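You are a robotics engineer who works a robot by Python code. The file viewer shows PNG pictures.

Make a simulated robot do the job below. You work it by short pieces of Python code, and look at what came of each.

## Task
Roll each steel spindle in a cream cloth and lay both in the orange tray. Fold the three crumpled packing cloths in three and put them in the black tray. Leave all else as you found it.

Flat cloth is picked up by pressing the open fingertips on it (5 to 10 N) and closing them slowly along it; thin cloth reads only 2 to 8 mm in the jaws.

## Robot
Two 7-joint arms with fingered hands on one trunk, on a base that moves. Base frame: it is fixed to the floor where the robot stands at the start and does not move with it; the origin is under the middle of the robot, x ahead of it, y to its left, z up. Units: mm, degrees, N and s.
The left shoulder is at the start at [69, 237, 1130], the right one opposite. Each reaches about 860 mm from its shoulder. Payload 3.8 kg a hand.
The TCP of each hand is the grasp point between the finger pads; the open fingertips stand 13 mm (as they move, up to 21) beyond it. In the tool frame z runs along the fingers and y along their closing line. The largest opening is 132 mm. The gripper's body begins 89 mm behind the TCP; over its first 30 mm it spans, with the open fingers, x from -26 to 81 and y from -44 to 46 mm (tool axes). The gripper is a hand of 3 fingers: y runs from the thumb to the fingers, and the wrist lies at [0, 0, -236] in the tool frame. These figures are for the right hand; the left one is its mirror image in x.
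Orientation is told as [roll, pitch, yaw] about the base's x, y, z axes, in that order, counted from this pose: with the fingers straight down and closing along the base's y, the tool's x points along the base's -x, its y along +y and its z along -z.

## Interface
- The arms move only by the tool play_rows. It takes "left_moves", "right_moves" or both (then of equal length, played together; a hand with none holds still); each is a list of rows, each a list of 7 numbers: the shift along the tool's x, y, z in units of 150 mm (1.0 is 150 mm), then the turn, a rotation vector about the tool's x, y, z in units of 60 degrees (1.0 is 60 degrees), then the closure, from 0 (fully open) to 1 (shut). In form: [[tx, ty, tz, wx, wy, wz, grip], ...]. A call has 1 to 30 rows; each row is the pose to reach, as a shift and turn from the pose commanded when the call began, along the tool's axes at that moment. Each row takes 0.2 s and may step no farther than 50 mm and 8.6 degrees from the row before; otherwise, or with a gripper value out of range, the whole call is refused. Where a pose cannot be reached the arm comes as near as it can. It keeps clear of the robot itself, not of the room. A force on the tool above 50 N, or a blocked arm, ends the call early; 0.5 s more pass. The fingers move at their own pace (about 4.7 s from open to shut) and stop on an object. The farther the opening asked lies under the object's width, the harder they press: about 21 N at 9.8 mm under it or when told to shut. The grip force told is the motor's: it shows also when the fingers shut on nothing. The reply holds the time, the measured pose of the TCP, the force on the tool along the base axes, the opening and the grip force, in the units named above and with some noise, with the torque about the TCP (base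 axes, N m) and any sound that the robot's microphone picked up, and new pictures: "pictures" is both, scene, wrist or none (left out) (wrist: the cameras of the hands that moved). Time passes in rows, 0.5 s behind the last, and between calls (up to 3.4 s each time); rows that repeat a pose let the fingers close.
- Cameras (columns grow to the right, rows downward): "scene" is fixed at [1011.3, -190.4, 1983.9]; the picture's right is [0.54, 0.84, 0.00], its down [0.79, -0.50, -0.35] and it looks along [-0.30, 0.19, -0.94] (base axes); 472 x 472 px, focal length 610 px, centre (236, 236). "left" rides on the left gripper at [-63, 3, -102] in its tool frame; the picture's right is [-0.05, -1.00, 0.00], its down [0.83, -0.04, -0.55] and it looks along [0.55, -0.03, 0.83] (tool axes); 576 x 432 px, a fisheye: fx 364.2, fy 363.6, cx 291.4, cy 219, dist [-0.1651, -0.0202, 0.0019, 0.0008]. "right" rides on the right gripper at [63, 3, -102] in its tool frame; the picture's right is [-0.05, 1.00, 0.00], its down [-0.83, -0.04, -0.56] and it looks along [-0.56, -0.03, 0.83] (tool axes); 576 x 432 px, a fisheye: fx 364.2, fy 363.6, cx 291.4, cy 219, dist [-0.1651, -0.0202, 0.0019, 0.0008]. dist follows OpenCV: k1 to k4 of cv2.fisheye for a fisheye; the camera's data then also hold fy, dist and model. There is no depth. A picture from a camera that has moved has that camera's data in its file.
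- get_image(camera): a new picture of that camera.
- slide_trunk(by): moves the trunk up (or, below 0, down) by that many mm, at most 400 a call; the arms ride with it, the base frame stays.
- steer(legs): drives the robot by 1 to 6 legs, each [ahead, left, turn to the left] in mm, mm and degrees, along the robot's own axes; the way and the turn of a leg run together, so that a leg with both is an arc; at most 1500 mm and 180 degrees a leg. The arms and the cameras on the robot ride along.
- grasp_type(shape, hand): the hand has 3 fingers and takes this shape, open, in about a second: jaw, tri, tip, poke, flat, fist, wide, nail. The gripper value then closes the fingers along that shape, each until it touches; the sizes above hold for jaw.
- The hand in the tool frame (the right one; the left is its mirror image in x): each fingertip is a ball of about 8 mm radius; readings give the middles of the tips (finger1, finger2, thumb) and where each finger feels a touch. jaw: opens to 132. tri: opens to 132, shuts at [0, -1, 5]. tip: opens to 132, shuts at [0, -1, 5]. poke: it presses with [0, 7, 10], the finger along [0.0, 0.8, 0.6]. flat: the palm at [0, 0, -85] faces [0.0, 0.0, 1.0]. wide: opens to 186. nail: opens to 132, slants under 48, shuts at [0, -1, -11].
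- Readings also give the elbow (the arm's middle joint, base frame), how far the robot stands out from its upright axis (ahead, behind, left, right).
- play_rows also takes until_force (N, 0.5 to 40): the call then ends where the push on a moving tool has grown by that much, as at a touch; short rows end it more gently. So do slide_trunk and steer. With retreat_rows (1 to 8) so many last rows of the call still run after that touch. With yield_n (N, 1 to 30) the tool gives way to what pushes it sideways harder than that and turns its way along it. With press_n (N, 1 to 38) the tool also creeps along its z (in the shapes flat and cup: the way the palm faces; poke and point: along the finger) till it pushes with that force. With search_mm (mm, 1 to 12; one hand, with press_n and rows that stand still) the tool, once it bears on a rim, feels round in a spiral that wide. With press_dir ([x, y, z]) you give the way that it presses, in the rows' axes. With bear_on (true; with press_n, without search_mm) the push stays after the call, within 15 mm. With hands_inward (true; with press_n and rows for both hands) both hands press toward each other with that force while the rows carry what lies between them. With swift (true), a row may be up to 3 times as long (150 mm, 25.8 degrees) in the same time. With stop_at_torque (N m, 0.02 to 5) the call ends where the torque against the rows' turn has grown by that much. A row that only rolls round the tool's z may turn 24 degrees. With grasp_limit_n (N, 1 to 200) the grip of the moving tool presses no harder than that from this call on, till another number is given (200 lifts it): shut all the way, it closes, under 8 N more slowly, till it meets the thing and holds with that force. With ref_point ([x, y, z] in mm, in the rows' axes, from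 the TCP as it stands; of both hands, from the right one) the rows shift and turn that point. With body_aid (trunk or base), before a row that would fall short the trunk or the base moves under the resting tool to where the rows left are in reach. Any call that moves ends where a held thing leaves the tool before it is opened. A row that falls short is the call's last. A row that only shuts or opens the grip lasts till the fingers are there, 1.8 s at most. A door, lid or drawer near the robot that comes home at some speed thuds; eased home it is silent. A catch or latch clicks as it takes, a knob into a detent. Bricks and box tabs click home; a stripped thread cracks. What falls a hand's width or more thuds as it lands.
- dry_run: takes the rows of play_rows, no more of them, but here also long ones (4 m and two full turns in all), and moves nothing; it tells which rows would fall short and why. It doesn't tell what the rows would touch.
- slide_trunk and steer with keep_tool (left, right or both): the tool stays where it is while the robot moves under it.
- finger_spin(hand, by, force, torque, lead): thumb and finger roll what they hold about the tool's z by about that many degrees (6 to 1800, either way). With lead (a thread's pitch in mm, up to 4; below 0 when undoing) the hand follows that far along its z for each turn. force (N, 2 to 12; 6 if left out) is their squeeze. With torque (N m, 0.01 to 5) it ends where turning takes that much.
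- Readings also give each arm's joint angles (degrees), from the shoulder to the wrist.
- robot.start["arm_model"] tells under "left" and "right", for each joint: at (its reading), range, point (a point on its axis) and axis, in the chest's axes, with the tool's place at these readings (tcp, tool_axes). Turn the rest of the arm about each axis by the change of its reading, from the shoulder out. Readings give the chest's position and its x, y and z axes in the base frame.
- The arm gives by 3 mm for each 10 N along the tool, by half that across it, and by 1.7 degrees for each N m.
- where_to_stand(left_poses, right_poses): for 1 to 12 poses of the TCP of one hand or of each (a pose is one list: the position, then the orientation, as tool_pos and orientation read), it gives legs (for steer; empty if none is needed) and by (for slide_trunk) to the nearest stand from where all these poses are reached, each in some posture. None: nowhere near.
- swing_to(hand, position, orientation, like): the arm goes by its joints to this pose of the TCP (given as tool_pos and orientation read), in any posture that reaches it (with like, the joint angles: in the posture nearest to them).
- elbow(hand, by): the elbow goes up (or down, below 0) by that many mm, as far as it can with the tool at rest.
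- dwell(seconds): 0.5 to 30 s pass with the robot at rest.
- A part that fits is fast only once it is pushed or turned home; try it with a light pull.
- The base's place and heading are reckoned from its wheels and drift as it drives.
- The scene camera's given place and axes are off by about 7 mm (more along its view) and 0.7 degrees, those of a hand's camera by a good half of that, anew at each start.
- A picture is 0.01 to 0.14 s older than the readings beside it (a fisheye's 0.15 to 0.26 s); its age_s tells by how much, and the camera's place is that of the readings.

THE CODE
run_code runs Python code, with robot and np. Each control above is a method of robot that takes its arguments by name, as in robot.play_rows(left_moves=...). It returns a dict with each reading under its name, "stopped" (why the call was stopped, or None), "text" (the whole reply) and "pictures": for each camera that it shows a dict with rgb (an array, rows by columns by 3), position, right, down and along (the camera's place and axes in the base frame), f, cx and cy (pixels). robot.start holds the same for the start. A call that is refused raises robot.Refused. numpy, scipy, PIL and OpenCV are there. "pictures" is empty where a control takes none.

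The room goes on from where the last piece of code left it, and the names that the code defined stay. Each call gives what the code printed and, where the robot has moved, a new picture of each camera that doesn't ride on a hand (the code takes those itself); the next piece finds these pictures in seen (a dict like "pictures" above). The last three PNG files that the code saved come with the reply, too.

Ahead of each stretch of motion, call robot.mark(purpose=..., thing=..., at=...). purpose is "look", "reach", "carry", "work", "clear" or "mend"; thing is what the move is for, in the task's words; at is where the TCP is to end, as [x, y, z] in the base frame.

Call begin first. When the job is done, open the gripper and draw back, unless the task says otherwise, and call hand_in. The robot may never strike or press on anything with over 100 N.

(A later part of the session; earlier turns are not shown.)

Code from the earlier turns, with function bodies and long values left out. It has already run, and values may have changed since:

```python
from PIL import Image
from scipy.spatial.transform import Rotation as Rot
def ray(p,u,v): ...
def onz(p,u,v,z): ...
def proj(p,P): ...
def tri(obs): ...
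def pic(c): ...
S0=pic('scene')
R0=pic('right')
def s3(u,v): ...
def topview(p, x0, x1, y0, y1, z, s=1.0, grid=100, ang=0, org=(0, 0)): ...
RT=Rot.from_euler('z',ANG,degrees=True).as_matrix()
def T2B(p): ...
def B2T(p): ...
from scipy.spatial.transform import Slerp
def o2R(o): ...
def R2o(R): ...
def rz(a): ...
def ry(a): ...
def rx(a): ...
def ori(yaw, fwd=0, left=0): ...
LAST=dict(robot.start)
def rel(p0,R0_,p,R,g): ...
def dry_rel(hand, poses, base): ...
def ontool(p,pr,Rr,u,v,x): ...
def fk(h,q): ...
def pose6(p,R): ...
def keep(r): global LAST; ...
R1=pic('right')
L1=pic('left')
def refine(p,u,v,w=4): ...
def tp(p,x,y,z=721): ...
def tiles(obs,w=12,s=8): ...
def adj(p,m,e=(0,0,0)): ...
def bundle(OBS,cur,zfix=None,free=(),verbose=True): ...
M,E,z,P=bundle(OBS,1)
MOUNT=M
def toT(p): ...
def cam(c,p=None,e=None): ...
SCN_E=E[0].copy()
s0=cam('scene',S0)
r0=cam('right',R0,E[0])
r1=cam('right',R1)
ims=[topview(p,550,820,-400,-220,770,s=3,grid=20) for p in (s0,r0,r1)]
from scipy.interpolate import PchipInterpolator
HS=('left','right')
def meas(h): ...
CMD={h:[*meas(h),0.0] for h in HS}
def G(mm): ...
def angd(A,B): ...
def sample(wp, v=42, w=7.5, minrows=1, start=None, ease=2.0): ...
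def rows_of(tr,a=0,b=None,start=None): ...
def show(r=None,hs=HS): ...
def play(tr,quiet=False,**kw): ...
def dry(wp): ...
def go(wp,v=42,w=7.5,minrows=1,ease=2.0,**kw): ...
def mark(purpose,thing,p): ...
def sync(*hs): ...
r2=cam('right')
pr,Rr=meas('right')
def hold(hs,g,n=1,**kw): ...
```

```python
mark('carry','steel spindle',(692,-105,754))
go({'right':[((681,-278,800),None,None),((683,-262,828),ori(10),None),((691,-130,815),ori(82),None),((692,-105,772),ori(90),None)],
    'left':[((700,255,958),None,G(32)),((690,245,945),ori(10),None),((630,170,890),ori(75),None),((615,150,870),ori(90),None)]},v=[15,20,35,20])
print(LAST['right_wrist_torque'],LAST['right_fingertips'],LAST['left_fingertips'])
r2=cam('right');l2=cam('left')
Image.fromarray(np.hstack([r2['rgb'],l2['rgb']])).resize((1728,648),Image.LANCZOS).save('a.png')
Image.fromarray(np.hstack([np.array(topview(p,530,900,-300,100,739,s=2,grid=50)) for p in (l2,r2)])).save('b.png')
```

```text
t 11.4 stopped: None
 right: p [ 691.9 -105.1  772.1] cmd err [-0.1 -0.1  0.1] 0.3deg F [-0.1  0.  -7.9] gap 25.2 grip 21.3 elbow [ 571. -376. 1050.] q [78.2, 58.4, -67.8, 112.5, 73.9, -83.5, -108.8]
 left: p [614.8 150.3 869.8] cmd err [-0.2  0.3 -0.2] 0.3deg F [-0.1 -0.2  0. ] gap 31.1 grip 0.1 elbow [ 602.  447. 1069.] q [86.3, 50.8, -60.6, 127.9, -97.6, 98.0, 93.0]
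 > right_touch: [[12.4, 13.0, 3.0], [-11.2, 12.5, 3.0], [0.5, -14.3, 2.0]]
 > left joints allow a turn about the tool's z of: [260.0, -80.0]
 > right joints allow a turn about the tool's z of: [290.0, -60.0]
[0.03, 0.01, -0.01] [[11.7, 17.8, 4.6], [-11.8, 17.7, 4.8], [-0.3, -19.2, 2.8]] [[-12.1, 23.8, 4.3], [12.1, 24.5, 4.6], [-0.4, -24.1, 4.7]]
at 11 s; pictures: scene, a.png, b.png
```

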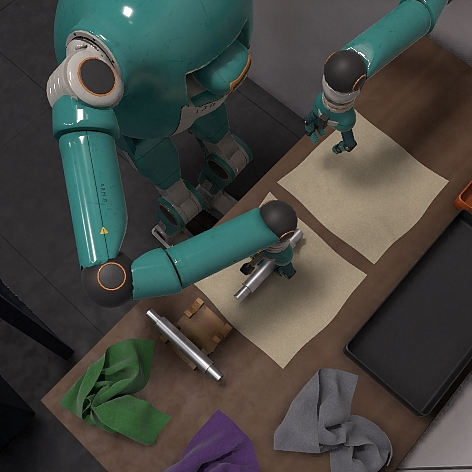

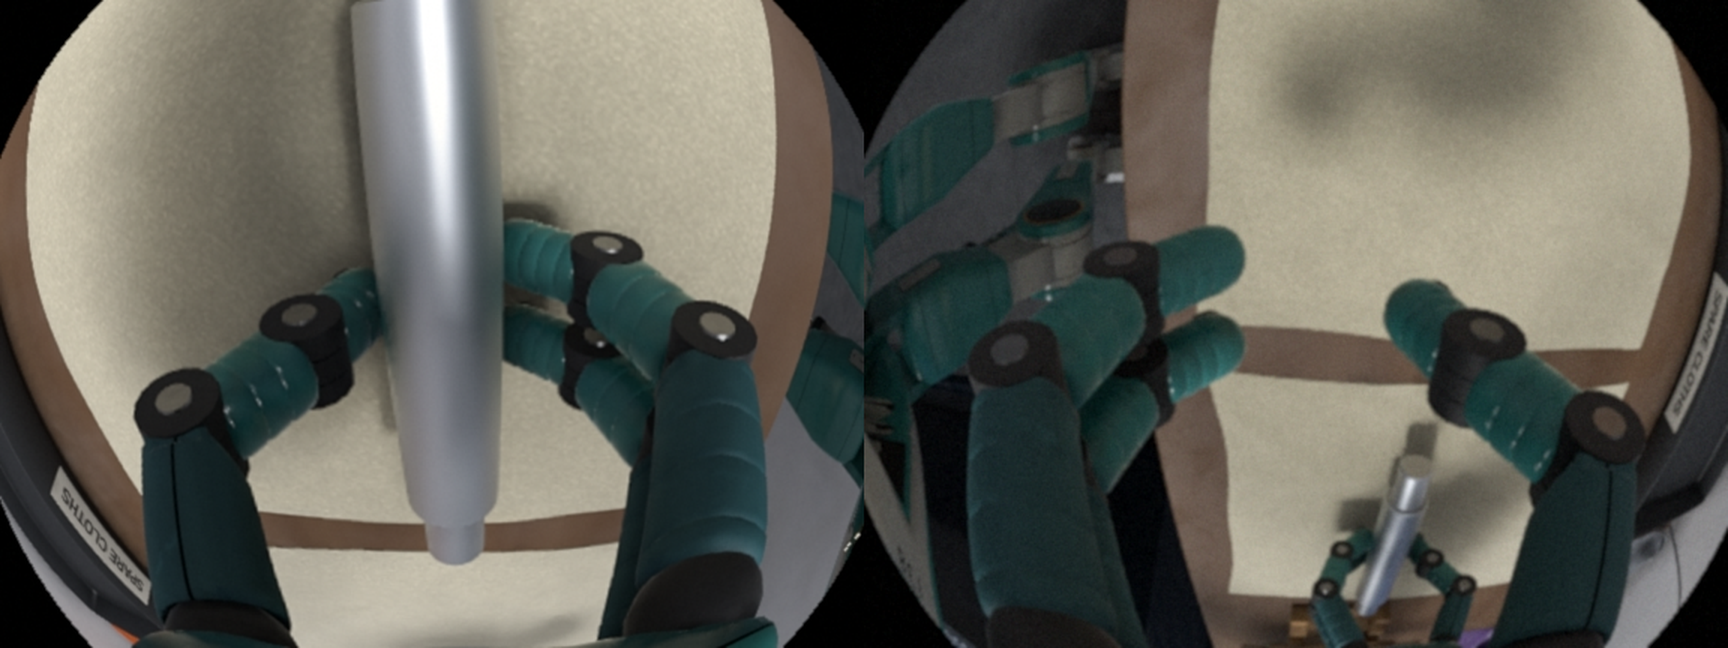

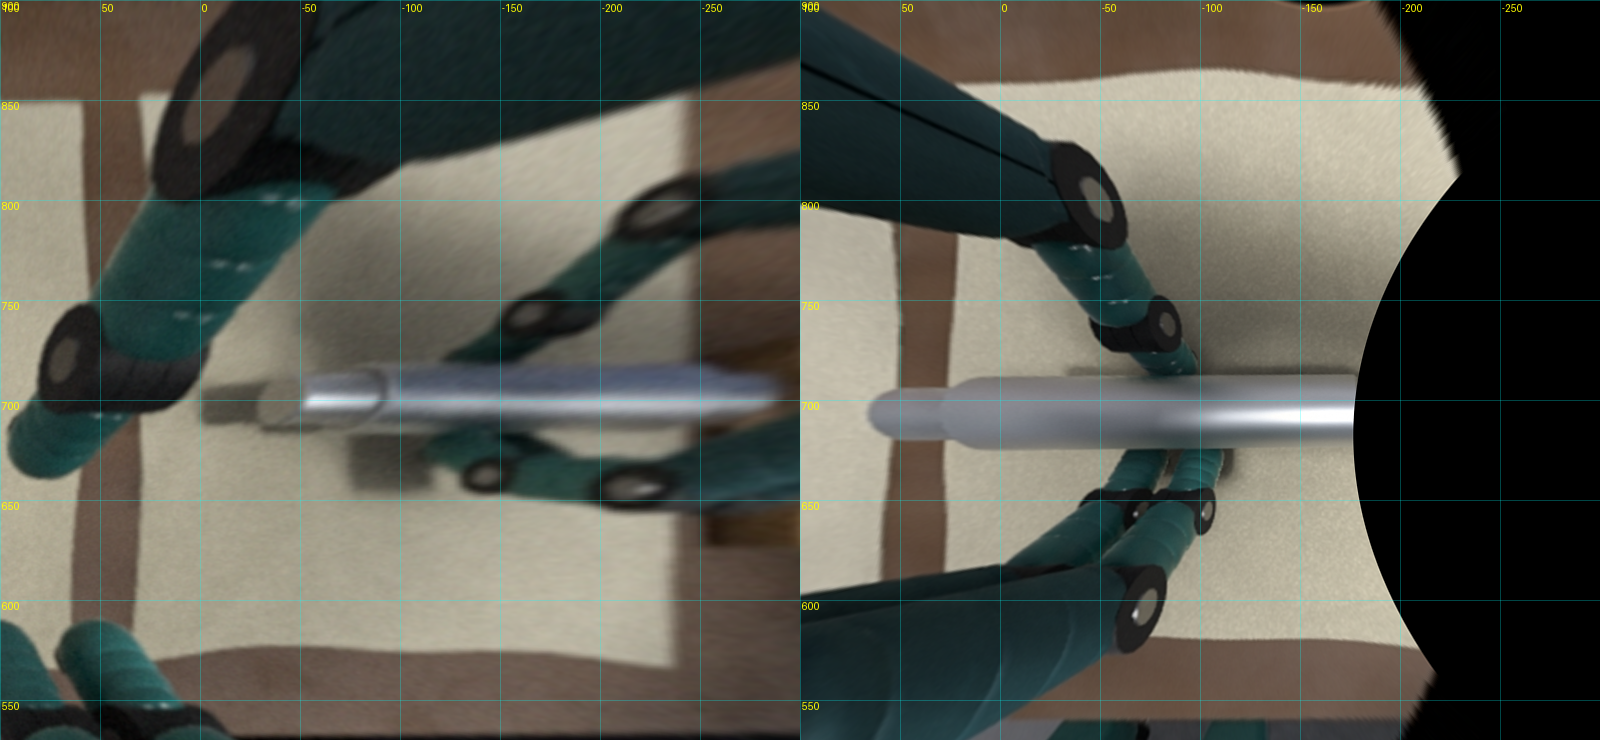

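```python
go({'right':[((692,-105,747),None,None)]},v=4,ease=0,until_force=4)
print(LAST['right_wrist_torque'])
```

```text
t 13.2 stopped: stopped in row 7 (right hand): the force on the tool changed by as much as was asked; the commanded pose now lies on the row's line, as far along as the tool got
 right: p [ 691.5 -105.5  754.9] cmd err [0. 0. 0.] 0.0deg F [ 0.1 -0.  -7.1] gap 24.1 grip 20.6 elbow [ 570. -374. 1041.] q [76.7, 57.5, -68.7, 111.2, 72.1, -82.1, -109.1]
 > right_touch: [[11.8, 13.7, 3.6], [-10.6, 13.6, 2.9], [0.1, -13.1, 1.9]]
 > right joints allow a turn about the tool's z of: [300.0, -60.0]
 > stopped in row 7 (right hand): the force on the tool changed by as much as was asked; the commanded pose now lies on the row's line, as far along as the tool got
[0.03, 0.05, -0.01]
at 13 s; pictures: scene
```

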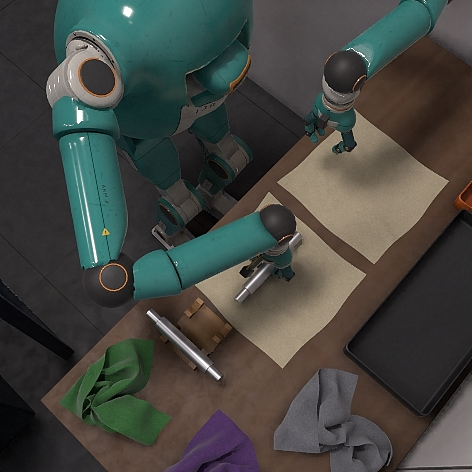

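```python
go({'right':[((691.5,-105.5,752.8),None,None)]},ease=0,quiet=True)
mark('clear','steel spindle',(691,-106,795))
hold('right',G(42),1)
mark('reach','cream cloth',(609,-185,752))
go({'right':[((691,-106,790),None,None),((660,-140,805),None,G(32)),((609,-183,785),None,None),((608,-185,762),None,None)],
    'left':[((614,130,860),None,None),((612,50,825),None,None),((609,-22,785),None,None),((609,-25,762),None,None)]},v=[20,35,35,15])
def both(s=1.5,name='a.png'):
    global r2,l2
    r2=cam('right');l2=cam('left')
    Image.fromarray(np.hstack([l2['rgb'],r2['rgb']])).resize((int(1152*s),int(432*s)),Image.LANCZOS).save(name)
both()
Image.fromarray(np.hstack([np.array(topview(p,530,800,-300,100,739,s=2,grid=50)) for p in (l2,r2)])).save('b.png')
```

```text
t 15.9 stopped: None
 right: p [ 692.  -105.3  755.2] cmd err [0.5 0.2 2.4] 0.1deg F [ 0.  -0.3  1.6] gap 42.7 grip 6.9 elbow [ 570. -374. 1041.] q [76.7, 57.4, -68.6, 111.1, 72.1, -82.1, -109.2]
 > right joints allow a turn about the tool's z of: [300.0, -60.0]
t 16.6 stopped: stopped in row 2 (right hand): the held thing left the tool; the commanded pose is now the measured one
 right: p [ 691.4 -105.7  769.8] cmd err [0. 0. 0.] 0.0deg F [-0.  -0.1 -0.1] gap 39.9 grip 0.1 elbow [ 570. -376. 1049.] q [77.8, 58.3, -67.7, 112.5, 73.5, -83.4, -108.8]
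 left: p [614.5 144.8 867.1] cmd err [0. 0. 0.] 0.0deg F [ 0.3 -0.2  0.1] gap 31.1 grip 0.1 elbow [ 603.  441. 1066.] q [86.4, 49.7, -61.0, 127.4, -98.2, 98.0, 93.3]
 > left joints allow a turn about the tool's z of: [260.0, -80.0]
 > right joints allow a turn about the tool's z of: [290.0, -60.0]
 > stopped in row 2 (right hand): the held thing left the tool; the commanded pose is now the measured one
at 17 s; pictures: scene, a.png, b.png
```

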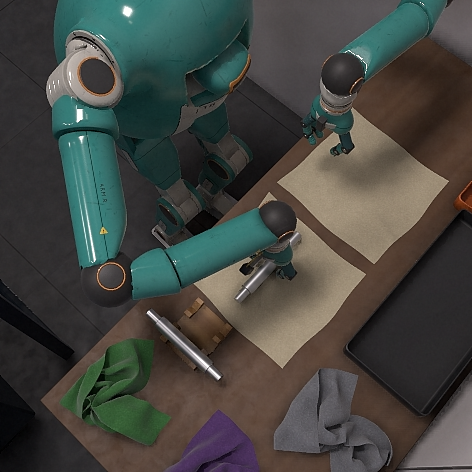

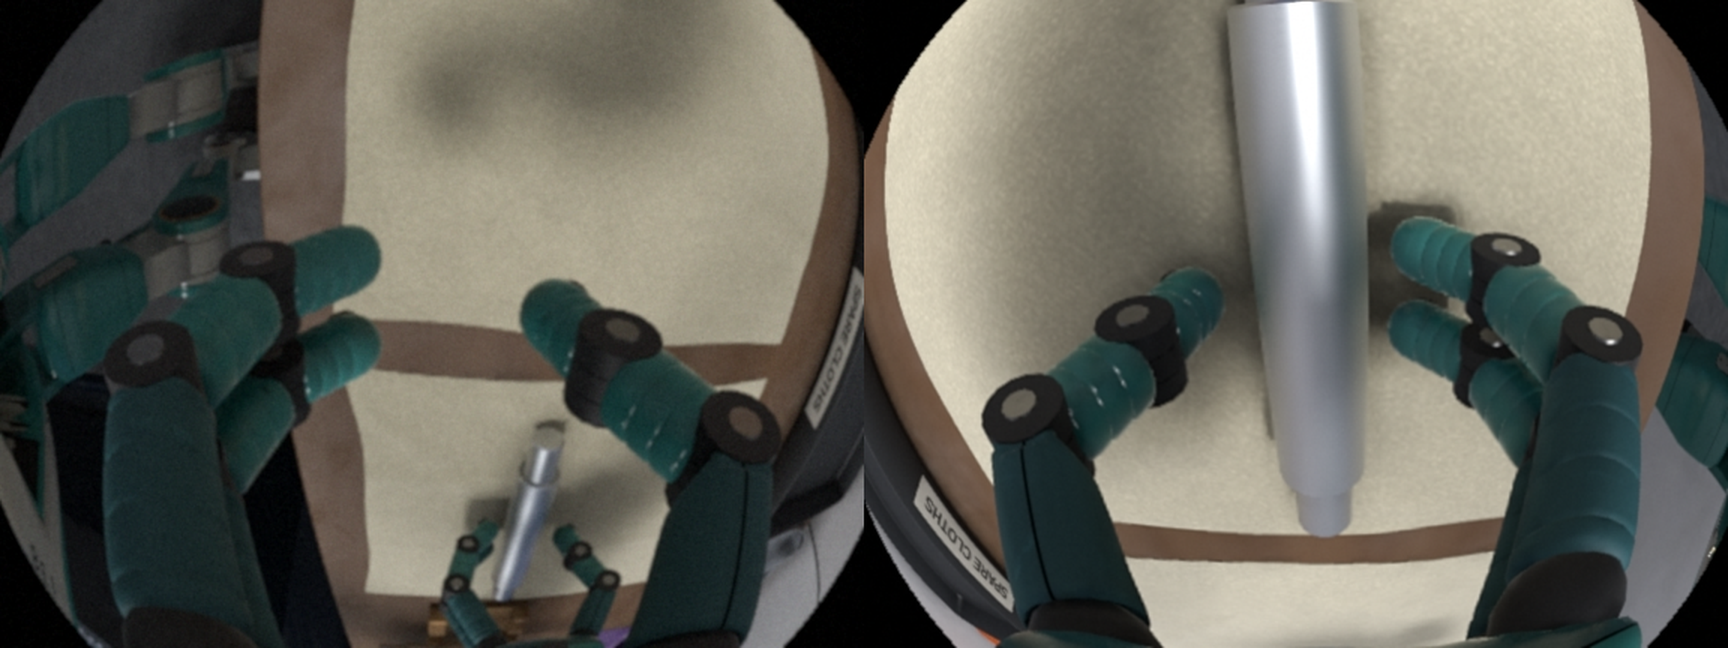

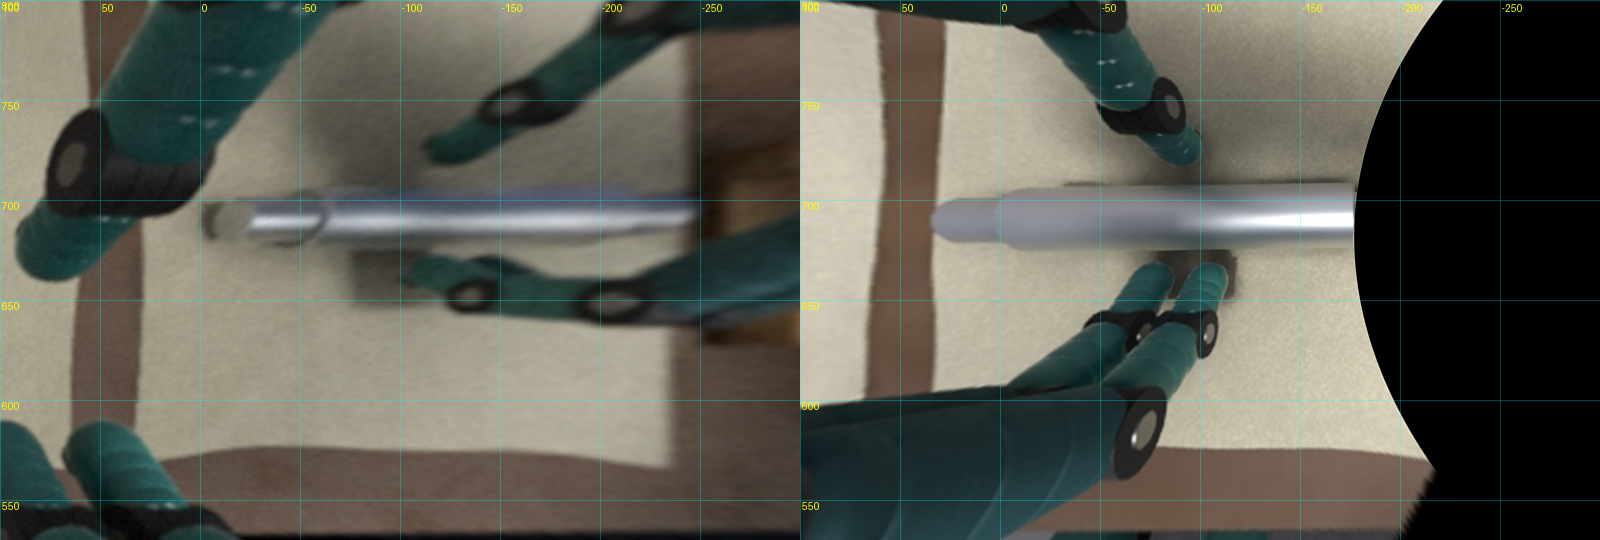

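```python
go({'right':[((691,-106,792),None,G(42)),((660,-140,805),None,G(32)),((607,-183,785),None,None),((605,-185,763),None,None)],
    'left':[((614,125,858),None,None),((612,50,825),None,None),((607,-22,785),None,None),((607,-25,763),None,None)]},v=[22,35,35,15])
both()
Image.fromarray(np.hstack([np.array(topview(p,530,800,-300,100,741,s=2,grid=50)) for p in (l2,r2)])).save('b.png')
```

```text
t 18.9 stopped: None
 right: p [ 604.7 -184.4  763.2] cmd err [-0.3  0.6  0.2] 0.1deg F [ 0.  -0.3  0.2] gap 32.5 grip 0.0 elbow [ 494. -452. 1076.] q [66.5, 76.4, -66.4, 131.4, 69.7, -77.2, -107.2]
 left: p [606.7 -25.3 762.8] cmd err [-0.3 -0.3 -0.2] 0.1deg F [ 0.1  0.2 -0.2] gap 31.1 grip 0.0 elbow [ 620.  274. 1001.] q [87.2, 17.8, -74.3, 99.6, -113.1, 91.7, 97.4]
 > left joints allow a turn about the tool's z of: [270.0, -90.0]
 > right joints allow a turn about the tool's z of: [300.0, -70.0]
at 19 s; pictures: scene, a.png, b.png
```

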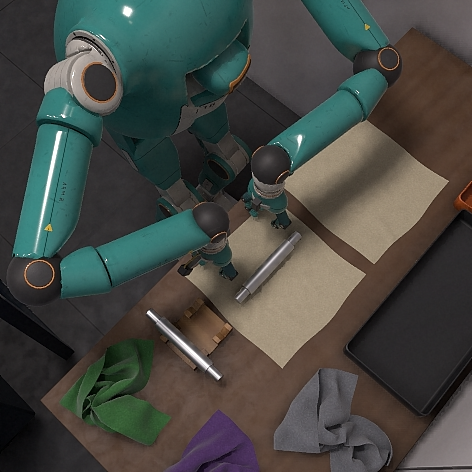

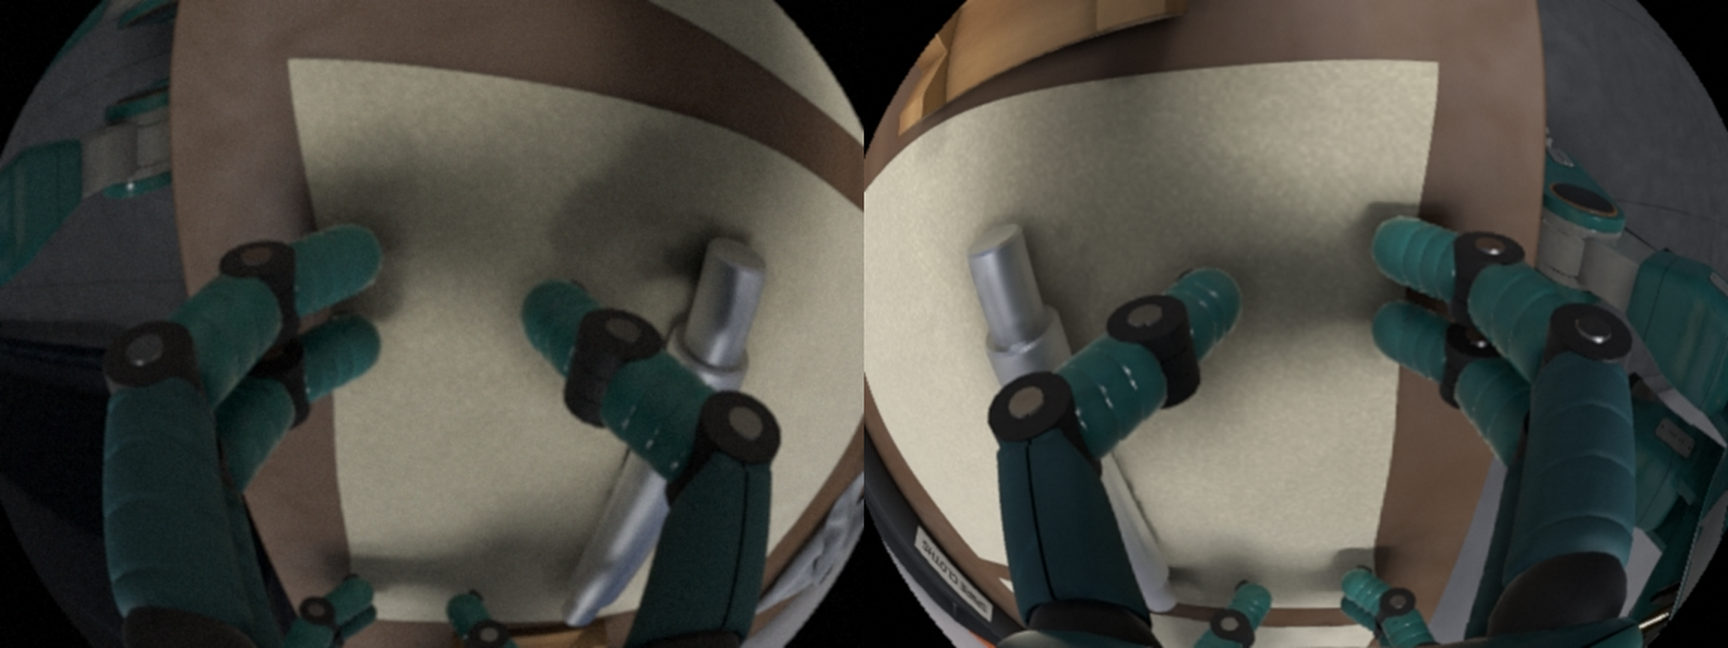

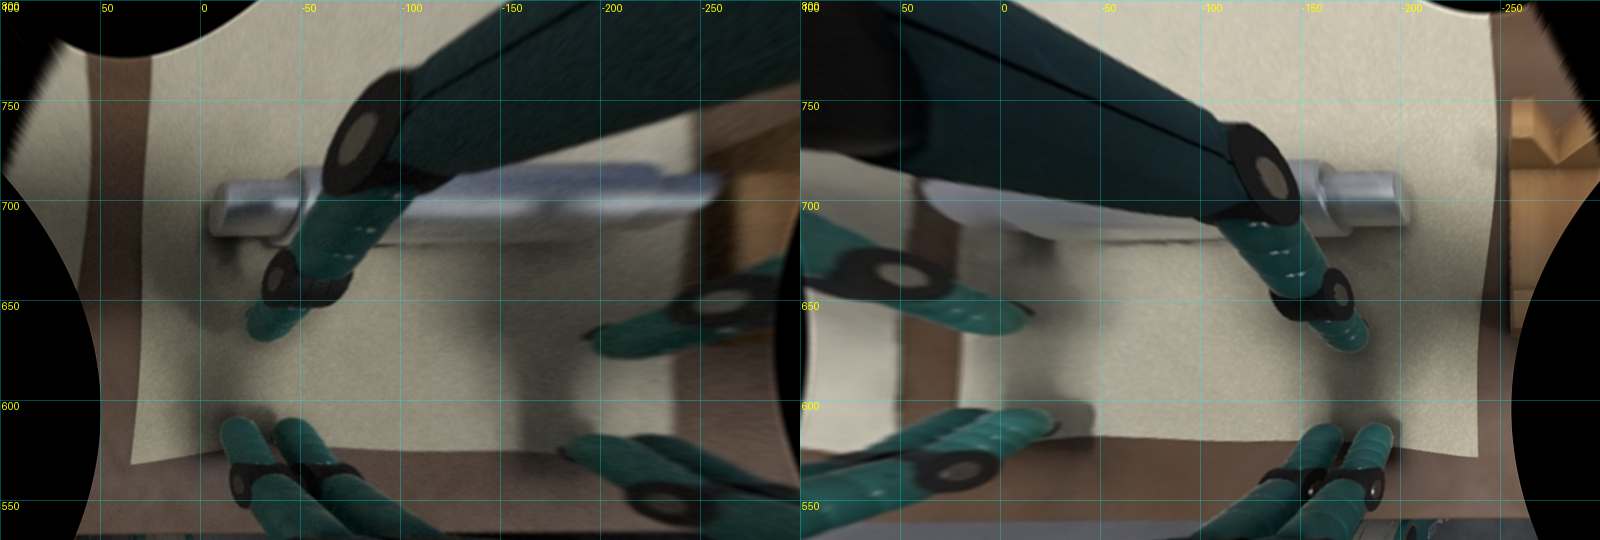

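```python
go({'right':[((608,-185,756),None,None)],'left':[((607,-25,756),None,None)]},v=8,ease=0,quiet=True)
hold(HS,None,5,press_n=7)
print(LAST['text'])
```

```text
t 20.6 stopped: None
 left: p [606.2 -25.  752.9] cmd err [-0.8 -0.  -3.1] 0.4deg F [-0.4  0.6  8.1] gap 31.8 grip 0.1 elbow [617. 275. 996.] q [86.3, 17.7, -75.0, 98.7, -113.9, 90.6, 96.7]
 right: p [ 607.8 -184.5  755.3] cmd err [-0.2  0.5 -0.7] 0.0deg F [-0.5 -1.7  9.3] gap 31.5 grip 0.1 elbow [ 496. -450. 1070.] q [65.9, 75.6, -66.9, 130.0, 68.7, -76.6, -107.8]
 > left joints allow a turn about the tool's z of: [270.0, -90.0]
 > right joints allow a turn about the tool's z of: [300.0, -70.0]
time_s: 20.6
left_tool_pos: [592.1, 132.2, 752.9]
left_orientation: [0.1, 0.3, 104.5]
left_contact_force: [-0.5, 0.5, 8.1]
left_mean force: [-0.51, 0.52, 5.23]
left_wrist_torque: [-0.05, 0.16, -0.01]
left_finger_gap: 31.8
left_grip_force: 0.1
left_shape: jaw
left_fingertips: [[-11.8, 23.5, 5.4], [12.3, 22.8, 5.0], [-0.4, -24.1, 4.7]]
left_joint angles: [86.3, 17.7, -75.0, 98.7, -113.9, 90.6, 96.7]
left_elbow: [525.0, 425.0, 995.9]
right_tool_pos: [634.8, -21.5, 755.3]
right_orientation: [0.1, -0.1, 105.0]
right_contact_force: [0.0, -1.8, 9.3]
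right_mean force: [-0.11, -1.22, 6.36]
right_wrist_torque: [0.02, 0.1, 0.01]
right_finger_gap: 31.5
right_grip_force: 0.1
right_shape: jaw
right_fingertips: [[12.0, 24.4, 5.1], [-12.0, 24.4, 4.6], [-0.2, -23.8, 4.4]]
right_joint angles: [65.9, 75.6, -66.9, 130.0, 68.7, -76.6, -107.8]
right_elbow: [595.0, -307.1, 1070.0]
left joints allow a turn about the tool's z of: [270.0, -90.0]
right joints allow a turn about the tool's z of: [300.0, -70.0]
trunk travel left (down, up): [-422.0, 59.0]
robot x, y, heading: [238.0, 119.4, 15.2]
stands out: [440.0, 280.0, 310.0, 570.0]
chest position: [254.2, 126.8, 1124.9]
chest axes: [[0.9038, 0.2466, -0.3497], [-0.2633, 0.9647, -0.0002], [0.3373, 0.0922, 0.9369]]
at 21 s; pictures: scene
```

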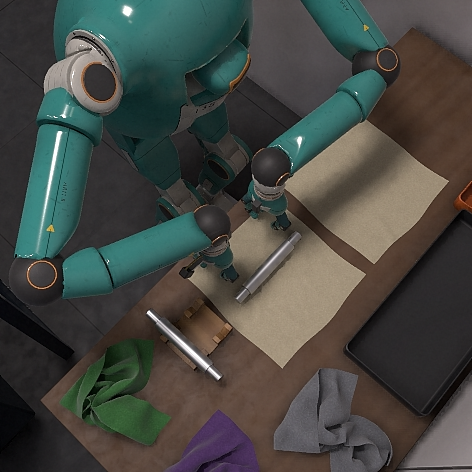

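```python
def pinch(hs,g0,shift=1.0,side=-1,press=7,step=4,extra=3,**kw):
    # closes from gap g0; the hand shifts so that the thumb (side=-1) or the fingers (side=+1) stay in place
    sync(*hs);n=int(round(g0/step));tr={}
    for h in hs:
        p,R,_=CMD[h];sd=side[h] if isinstance(side,dict) else side;sh=shift[h] if isinstance(shift,dict) else shift
        d=R[:,1]*sd;d=np.array([d[0],d[1],0]);d/=np.linalg.norm(d)
        l=[(p,R,G(g0))]*1
        for i in range(1,n+1):
            g=g0*(1-i/n);l.append((p+d*sh*(g0-g)/2,R,G(g)))
        tr[h]=l+[l[-1]]*extra
    r=play(tr,press_n=press,**kw);sync(*hs);return r
mark('work','cream cloth',(623,-185,755))
pinch(HS,32)
both()
print(LAST['left_fingertips'],LAST['right_fingertips'])
```

```text
t 23.5 stopped: None
 left: p [622.2 -25.5 749.7] cmd err [ 0.  -0.3 -3.2] 0.5deg F [-0.9 -0.4  8.1] gap 4.2 grip 21.3 elbow [619. 274. 998.] q [86.8, 17.5, -74.9, 95.6, -113.8, 89.8, 94.1]
 right: p [ 623.1 -183.9  751.9] cmd err [-0.7  0.7 -3.4] 0.1deg F [-2.   0.3  8.7] gap 3.5 grip 21.1 elbow [ 501. -446. 1067.] q [66.6, 74.3, -66.8, 126.7, 69.6, -76.4, -110.0]
 > left joints allow a turn about the tool's z of: [270.0, -100.0]
 > right joints allow a turn about the tool's z of: [300.0, -60.0]
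[[-13.1, 3.7, 1.7], [12.1, 3.5, 1.8], [0.3, 0.4, -0.6]] [[12.7, 1.5, 1.3], [-11.4, 5.0, 1.7], [-0.1, -1.9, -0.7]]
at 24 s; pictures: scene, a.png
```

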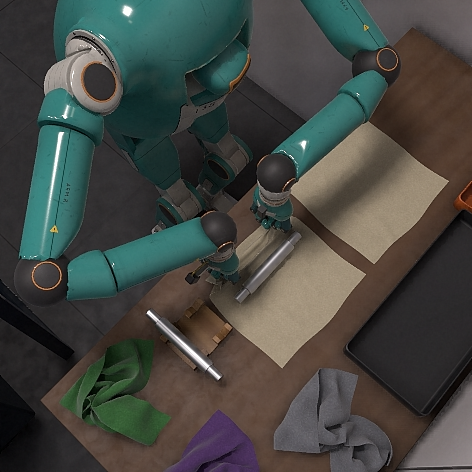

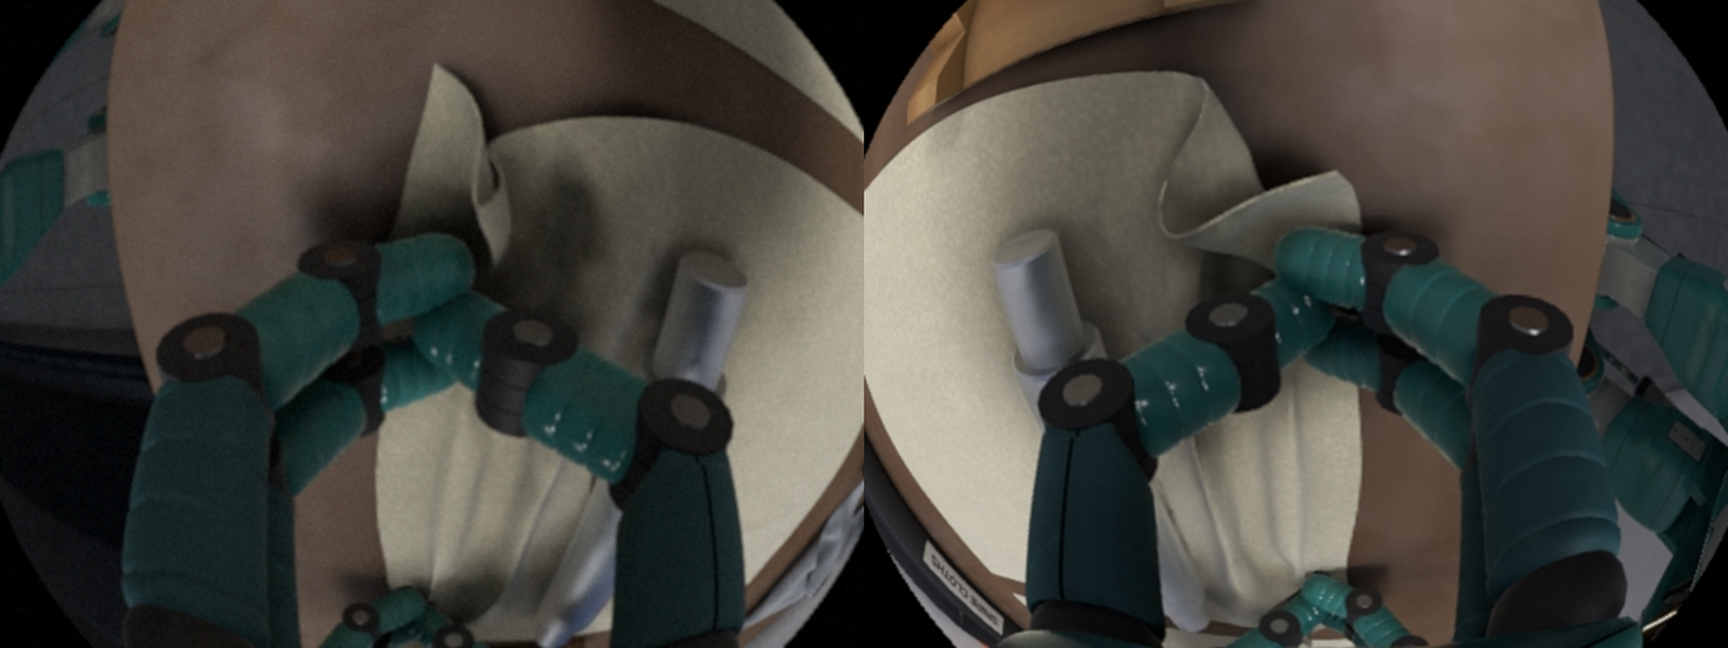

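```python
def two(pts,yl,yr,R=None,g=None):
    return {'left':[((x,yl,z),R,g) for x,z in pts],'right':[((x,yr,z),R,g) for x,z in pts]}
mark('work','cream cloth',(742,-185,776))
go(two([(630,775),(655,795)],-25,-185),v=12)
both()
```

```text
t 25.2 stopped: None
 left: p [656.1 -24.4 792. ] cmd err [ 1.1  0.6 -3. ] 0.1deg F [ 0.1 -0.1 -0.2] gap 0.0 grip 20.5 elbow [ 629.  273. 1026.] q [91.2, 18.9, -70.8, 92.6, -109.1, 92.5, 89.9]
 right: p [ 655.8 -185.6  792.1] cmd err [ 0.8 -0.6 -2.9] 0.1deg F [-0.3 -0.6  0.1] gap 0.0 grip 21.3 elbow [ 511. -442. 1086.] q [71.9, 74.8, -63.5, 123.3, 77.1, -80.1, -114.0]
 > left joints allow a turn about the tool's z of: [260.0, -90.0]
 > right joints allow a turn about the tool's z of: [300.0, -60.0]
at 25 s; pictures: scene, a.png
```

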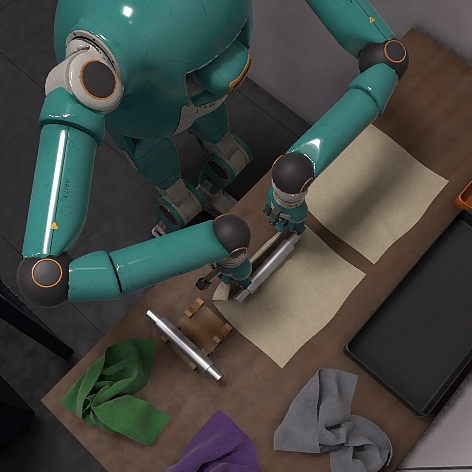

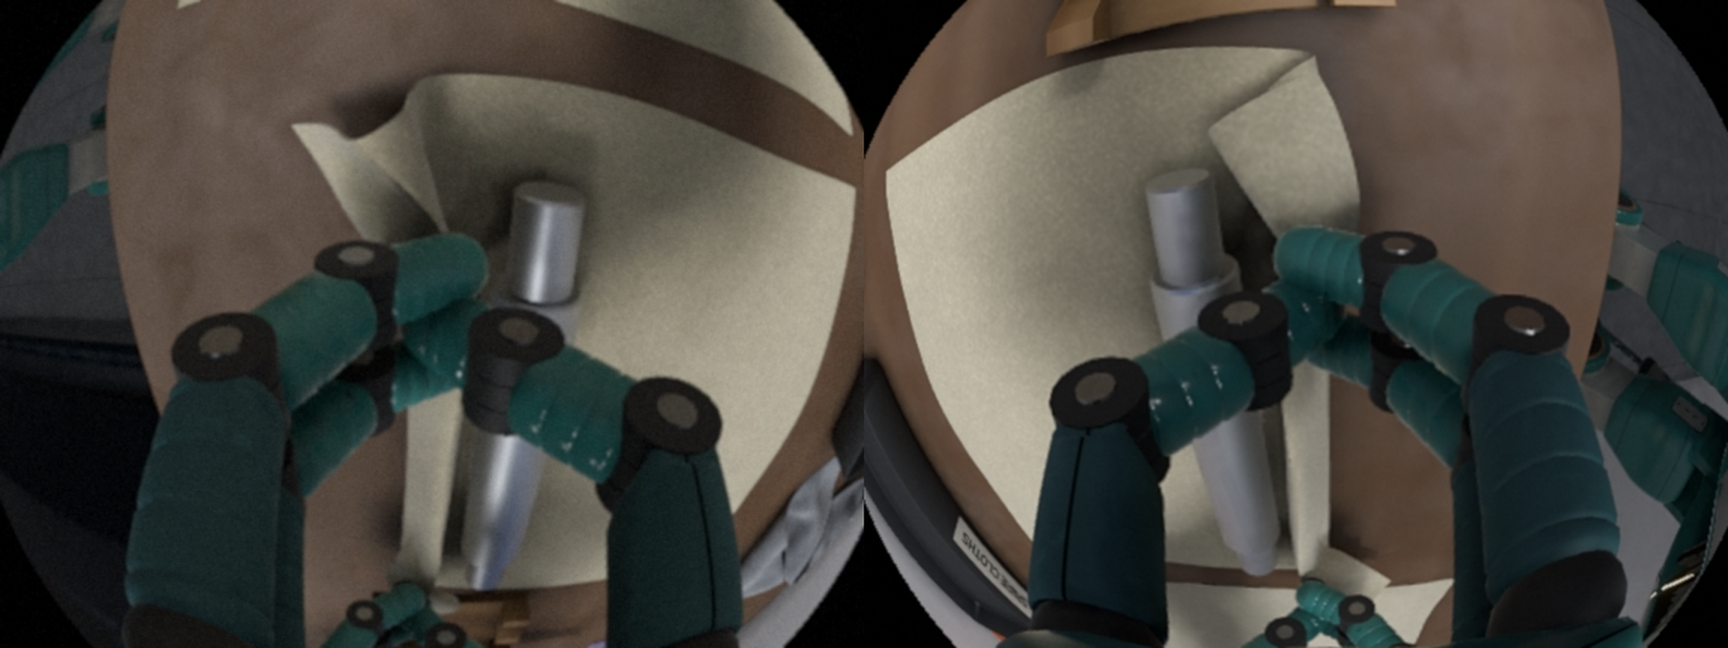

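```python
sync()
go(two([(692,801),(722,792),(742,774)],-25,-185),v=11)
both()
def scene(x0=520,x1=920,y0=-400,y1=400,z=742,s=2,name='b.png',grid=50):
    global s2
    s2=cam('scene');topview(s2,x0,x1,y0,y1,z,s=s,grid=grid).save(name)
scene()
```

```text
t 27.8 stopped: stopped in row 9 (left hand): the held thing left the tool; the commanded pose is now the measured one
 left: p [732.5 -24.8 782.7] cmd err [0. 0. 0.] 0.0deg F [ 0.1 -0.   0. ] gap 0.0 grip 21.0 elbow [ 630.  255. 1036.] q [93.6, 16.4, -70.1, 74.4, -107.9, 88.6, 75.3]
 right: p [ 733.  -185.4  784.4] cmd err [0. 0. 0.] 0.0deg F [-0.1 -0.2  0. ] gap 0.0 grip 20.9 elbow [ 544. -412. 1071.] q [75.8, 66.9, -63.6, 105.3, 78.8, -81.5, -124.4]
 > left joints allow a turn about the tool's z of: [250.0, -100.0]
 > right joints allow a turn about the tool's z of: [310.0, -40.0]
 > stopped in row 9 (left hand): the held thing left the tool; the commanded pose is now the measured one
at 28 s; pictures: scene, a.png, b.png
```

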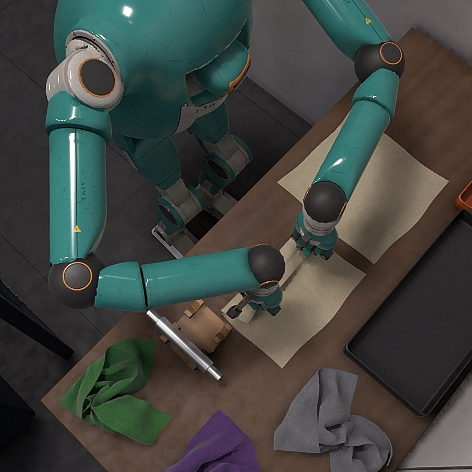

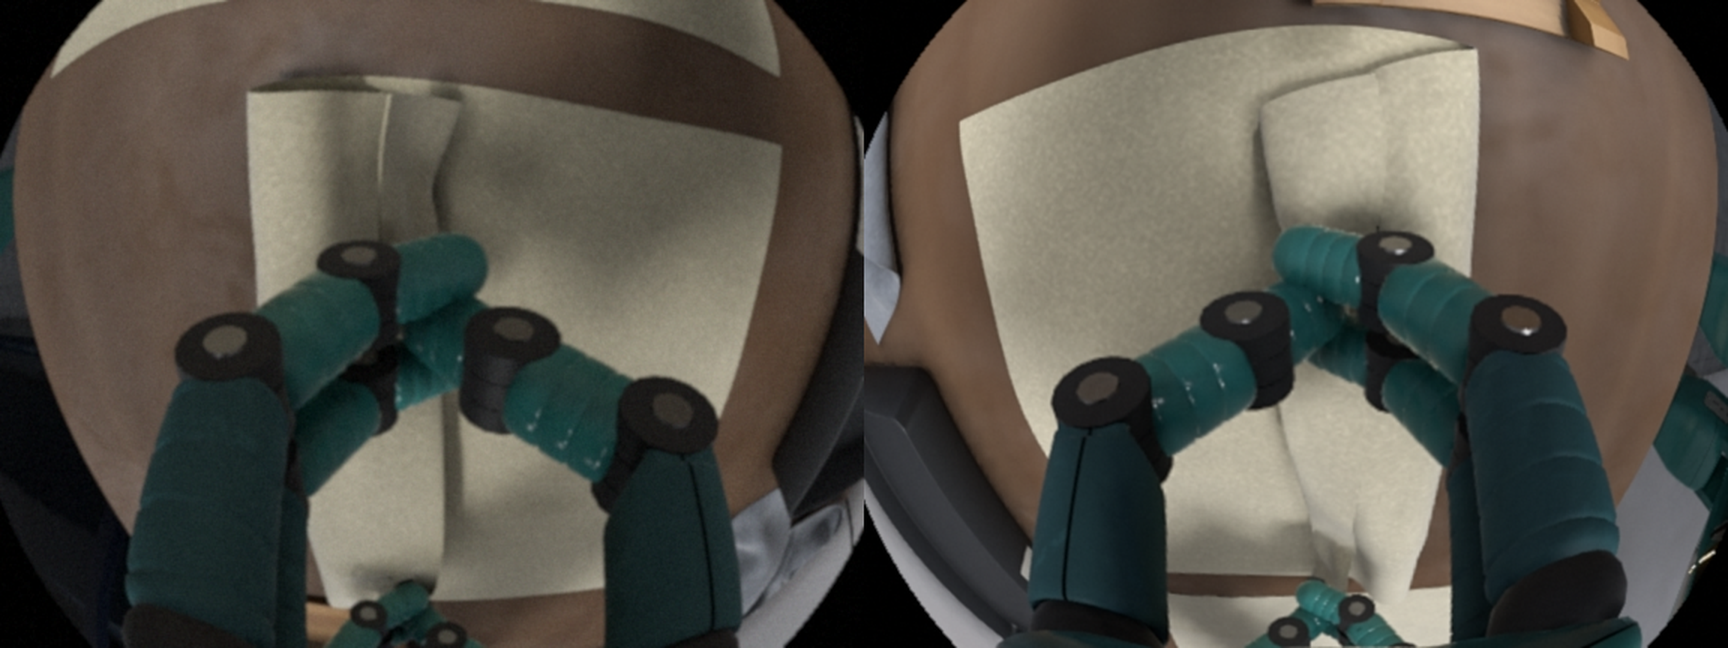

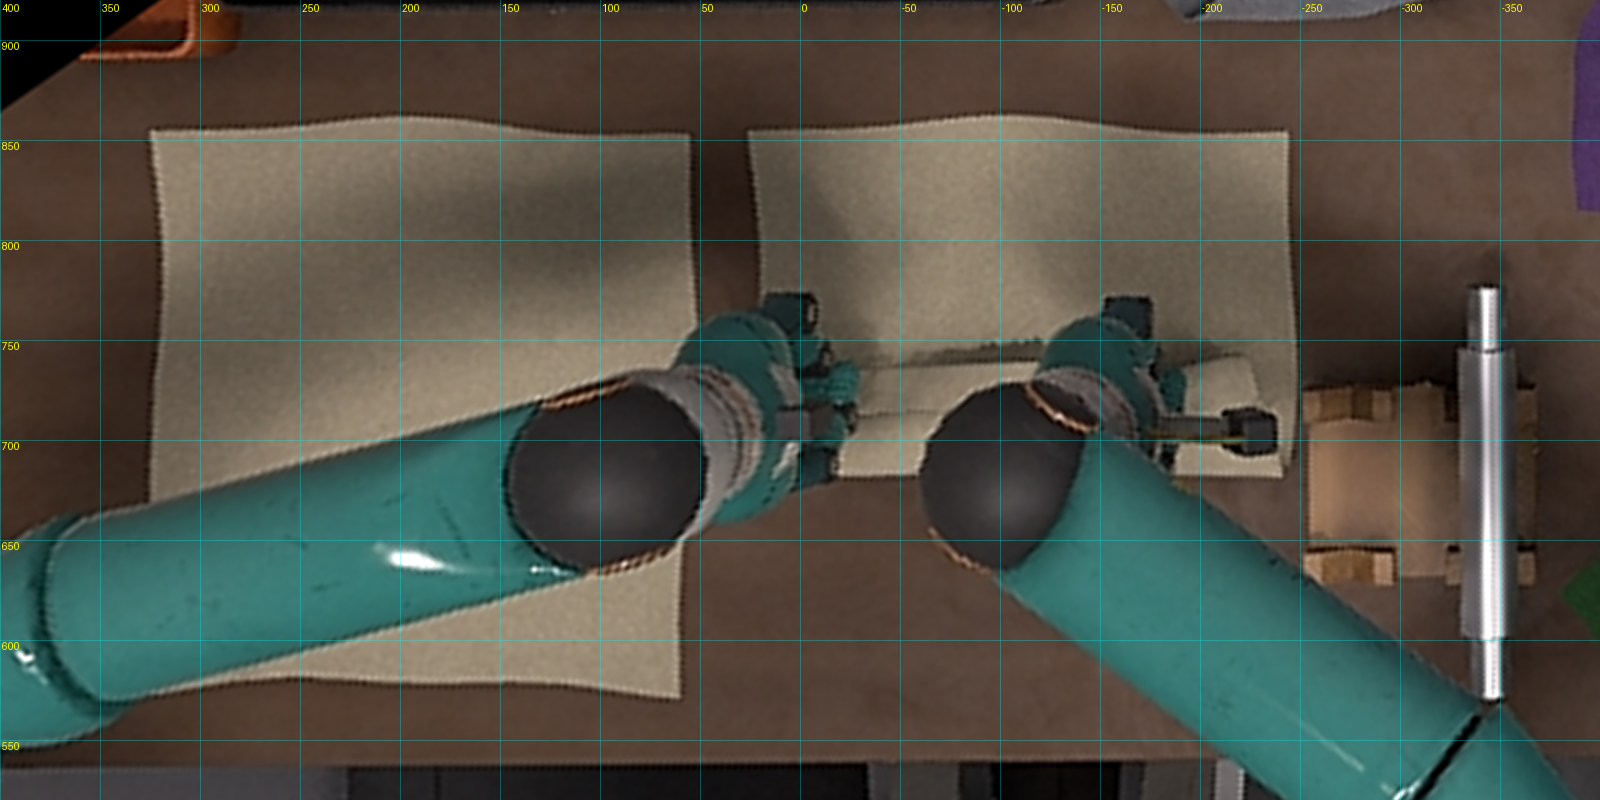

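```python
def crop(p,u0,v0,u1,v1,s=5,rot=False):
    im=Image.fromarray(p['rgb'][v0:v1,u0:u1]).resize((int((u1-u0)*s),int((v1-v0)*s)),Image.LANCZOS)
    return im.rotate(180) if rot else im
a=crop(l2,170,260,400,432,4,True);b=crop(r2,200,260,430,432,4,True)
Image.fromarray(np.hstack([np.array(a),np.array(b)])).save('a.png')
Image.fromarray(np.hstack([np.array(topview(p,620,880,-300,100,750,s=2,grid=50)) for p in (l2,r2)])).save('b.png')
```

```text
at 28 s; pictures: a.png, b.png
```

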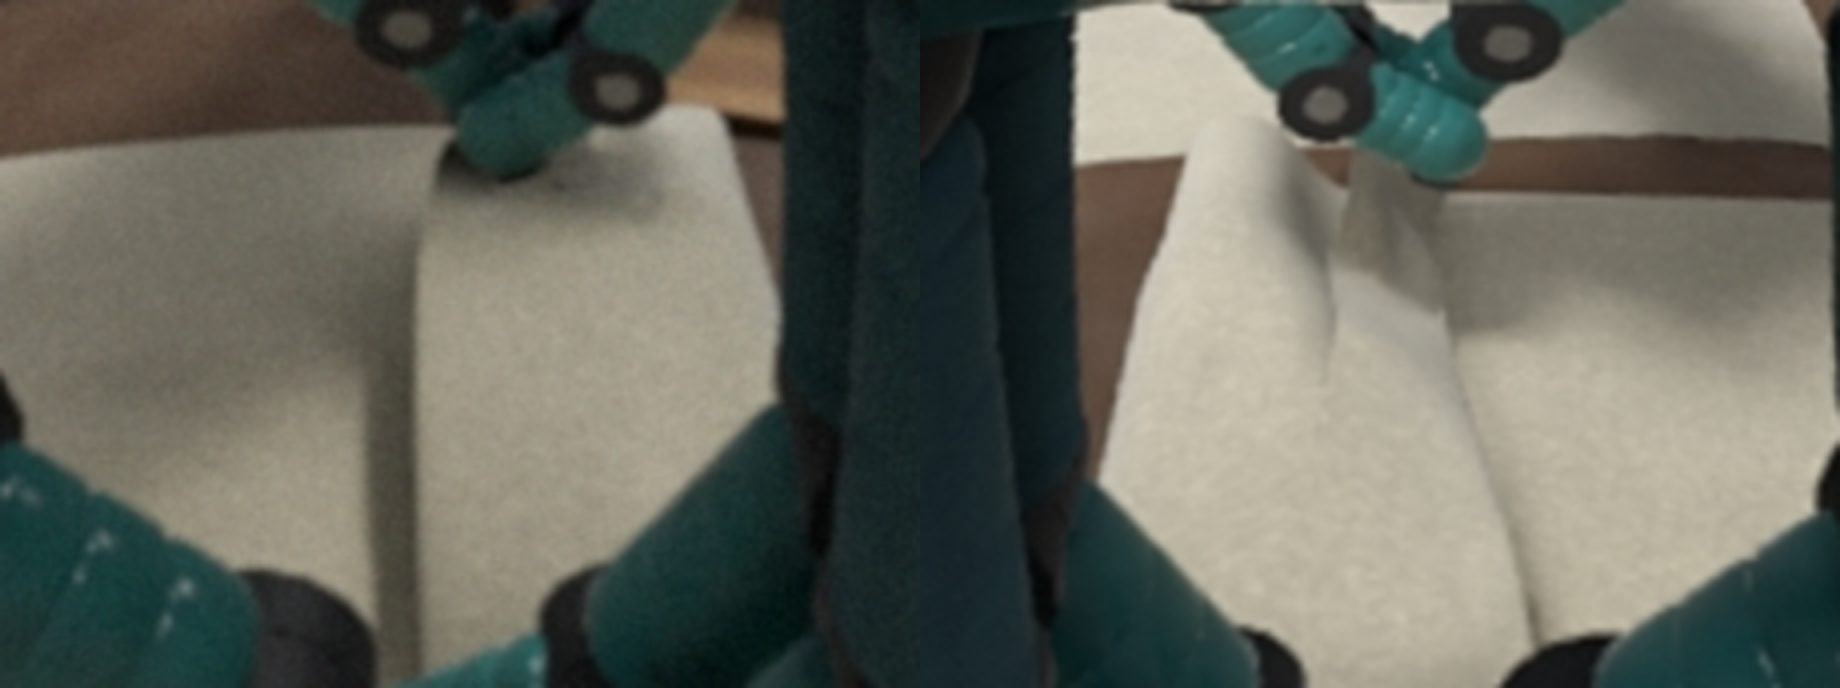

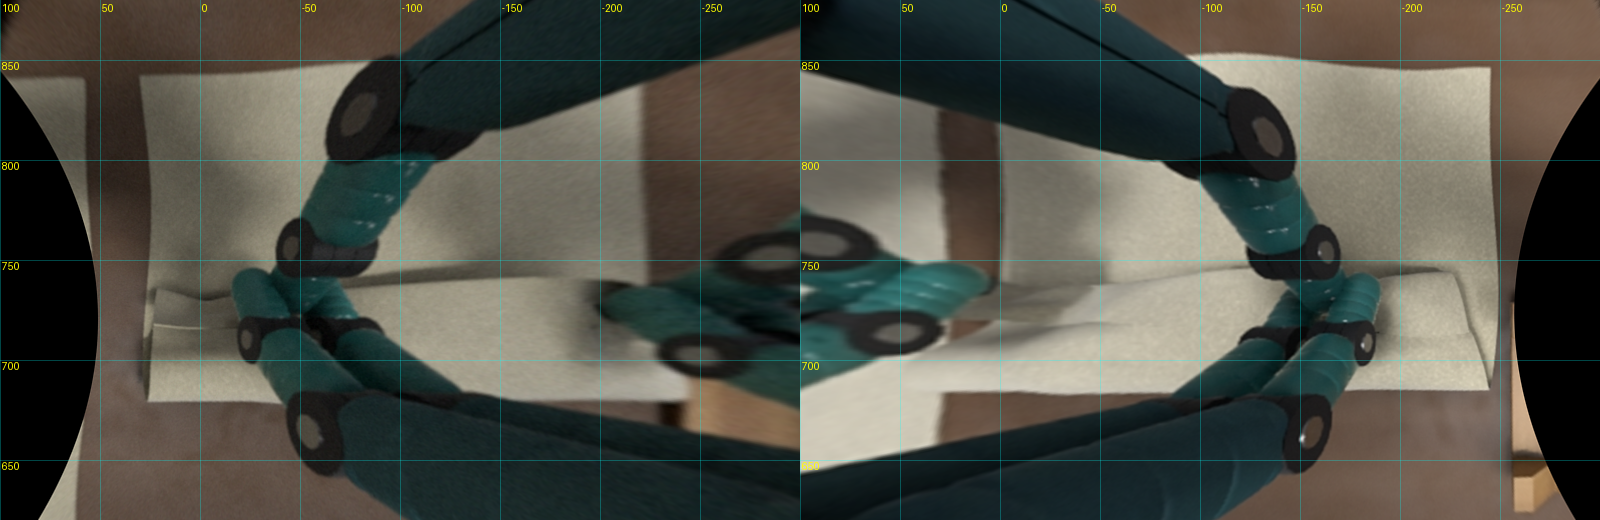

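```python
dry({'right':[((741,-185,768),None,None),((750,-185,775),None,G(30)),((745,-175,830),None,None),((715,-125,860),ori(90,50),None),((692,-105,850),ori(90,84),None),((690,-105,820),None,None),((890,-105,810),None,None)],
     'left':[((733,-20,795),None,None),None,((735,40,840),None,None),((740,130,860),None,None),None,None,None]})
go({'right':[((740,-185,769),None,None)],'left':[((733,-22,797),None,G(32))]},v=10,quiet=True)
mark('clear','cream cloth',(748,-180,820))
play({'right':[((744,-185,769),CMD['right'][1],G(30)),((749,-185,770),CMD['right'][1],G(30)),((752,-185,771),CMD['right'][1],G(30)),((753,-185,772),CMD['right'][1],G(30))]})
go({'right':[((753,-185,800),None,None),((745,-172,835),ori(90,12),G(70)),((715,-125,865),ori(90,50),None),((690,-105,860),ori(90,84),None)],
    'left':[((734,-5,815),None,None),((735,40,835),None,None),((740,110,850),None,None),((742,130,850),None,None)]},v=[15,25,35,30])
both();scene()
```

```text
DRY: ['every row is in reach']
t 30.3 stopped: None
 right: p [ 753.3 -185.   771.8] cmd err [ 0.3  0.  -0.2] 0.1deg F [ 0.  -0.3  0.1] gap 31.5 grip 0.1 elbow [ 553. -400. 1062.] q [76.1, 64.0, -64.0, 99.5, 78.1, -80.8, -127.5]
 > right joints allow a turn about the tool's z of: [310.0, -40.0]
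t 34.5 stopped: None
 right: p [ 690.1 -105.1  860.1] cmd err [ 0.1 -0.1  0.1] 0.3deg F [ 0.2  0.6 -1.8] gap 68.6 grip 0.1 elbow [ 180. -199.  817.] q [-5.9, 4.1, -22.0, 135.0, -43.5, -30.9, -144.1]
 left: p [741.8 130.  849.8] cmd err [-0.2  0.  -0.2] 0.1deg F [0.4 0.2 0.1] gap 32.9 grip 0.0 elbow [ 622.  403. 1070.] q [90.4, 43.2, -63.3, 98.3, -100.9, 94.4, 71.8]
 > left joints allow a turn about the tool's z of: [240.0, -100.0]
 > right joints allow a turn about the tool's z of: [20.0, -100.0]
at 34 s; pictures: scene, a.png, b.png
```

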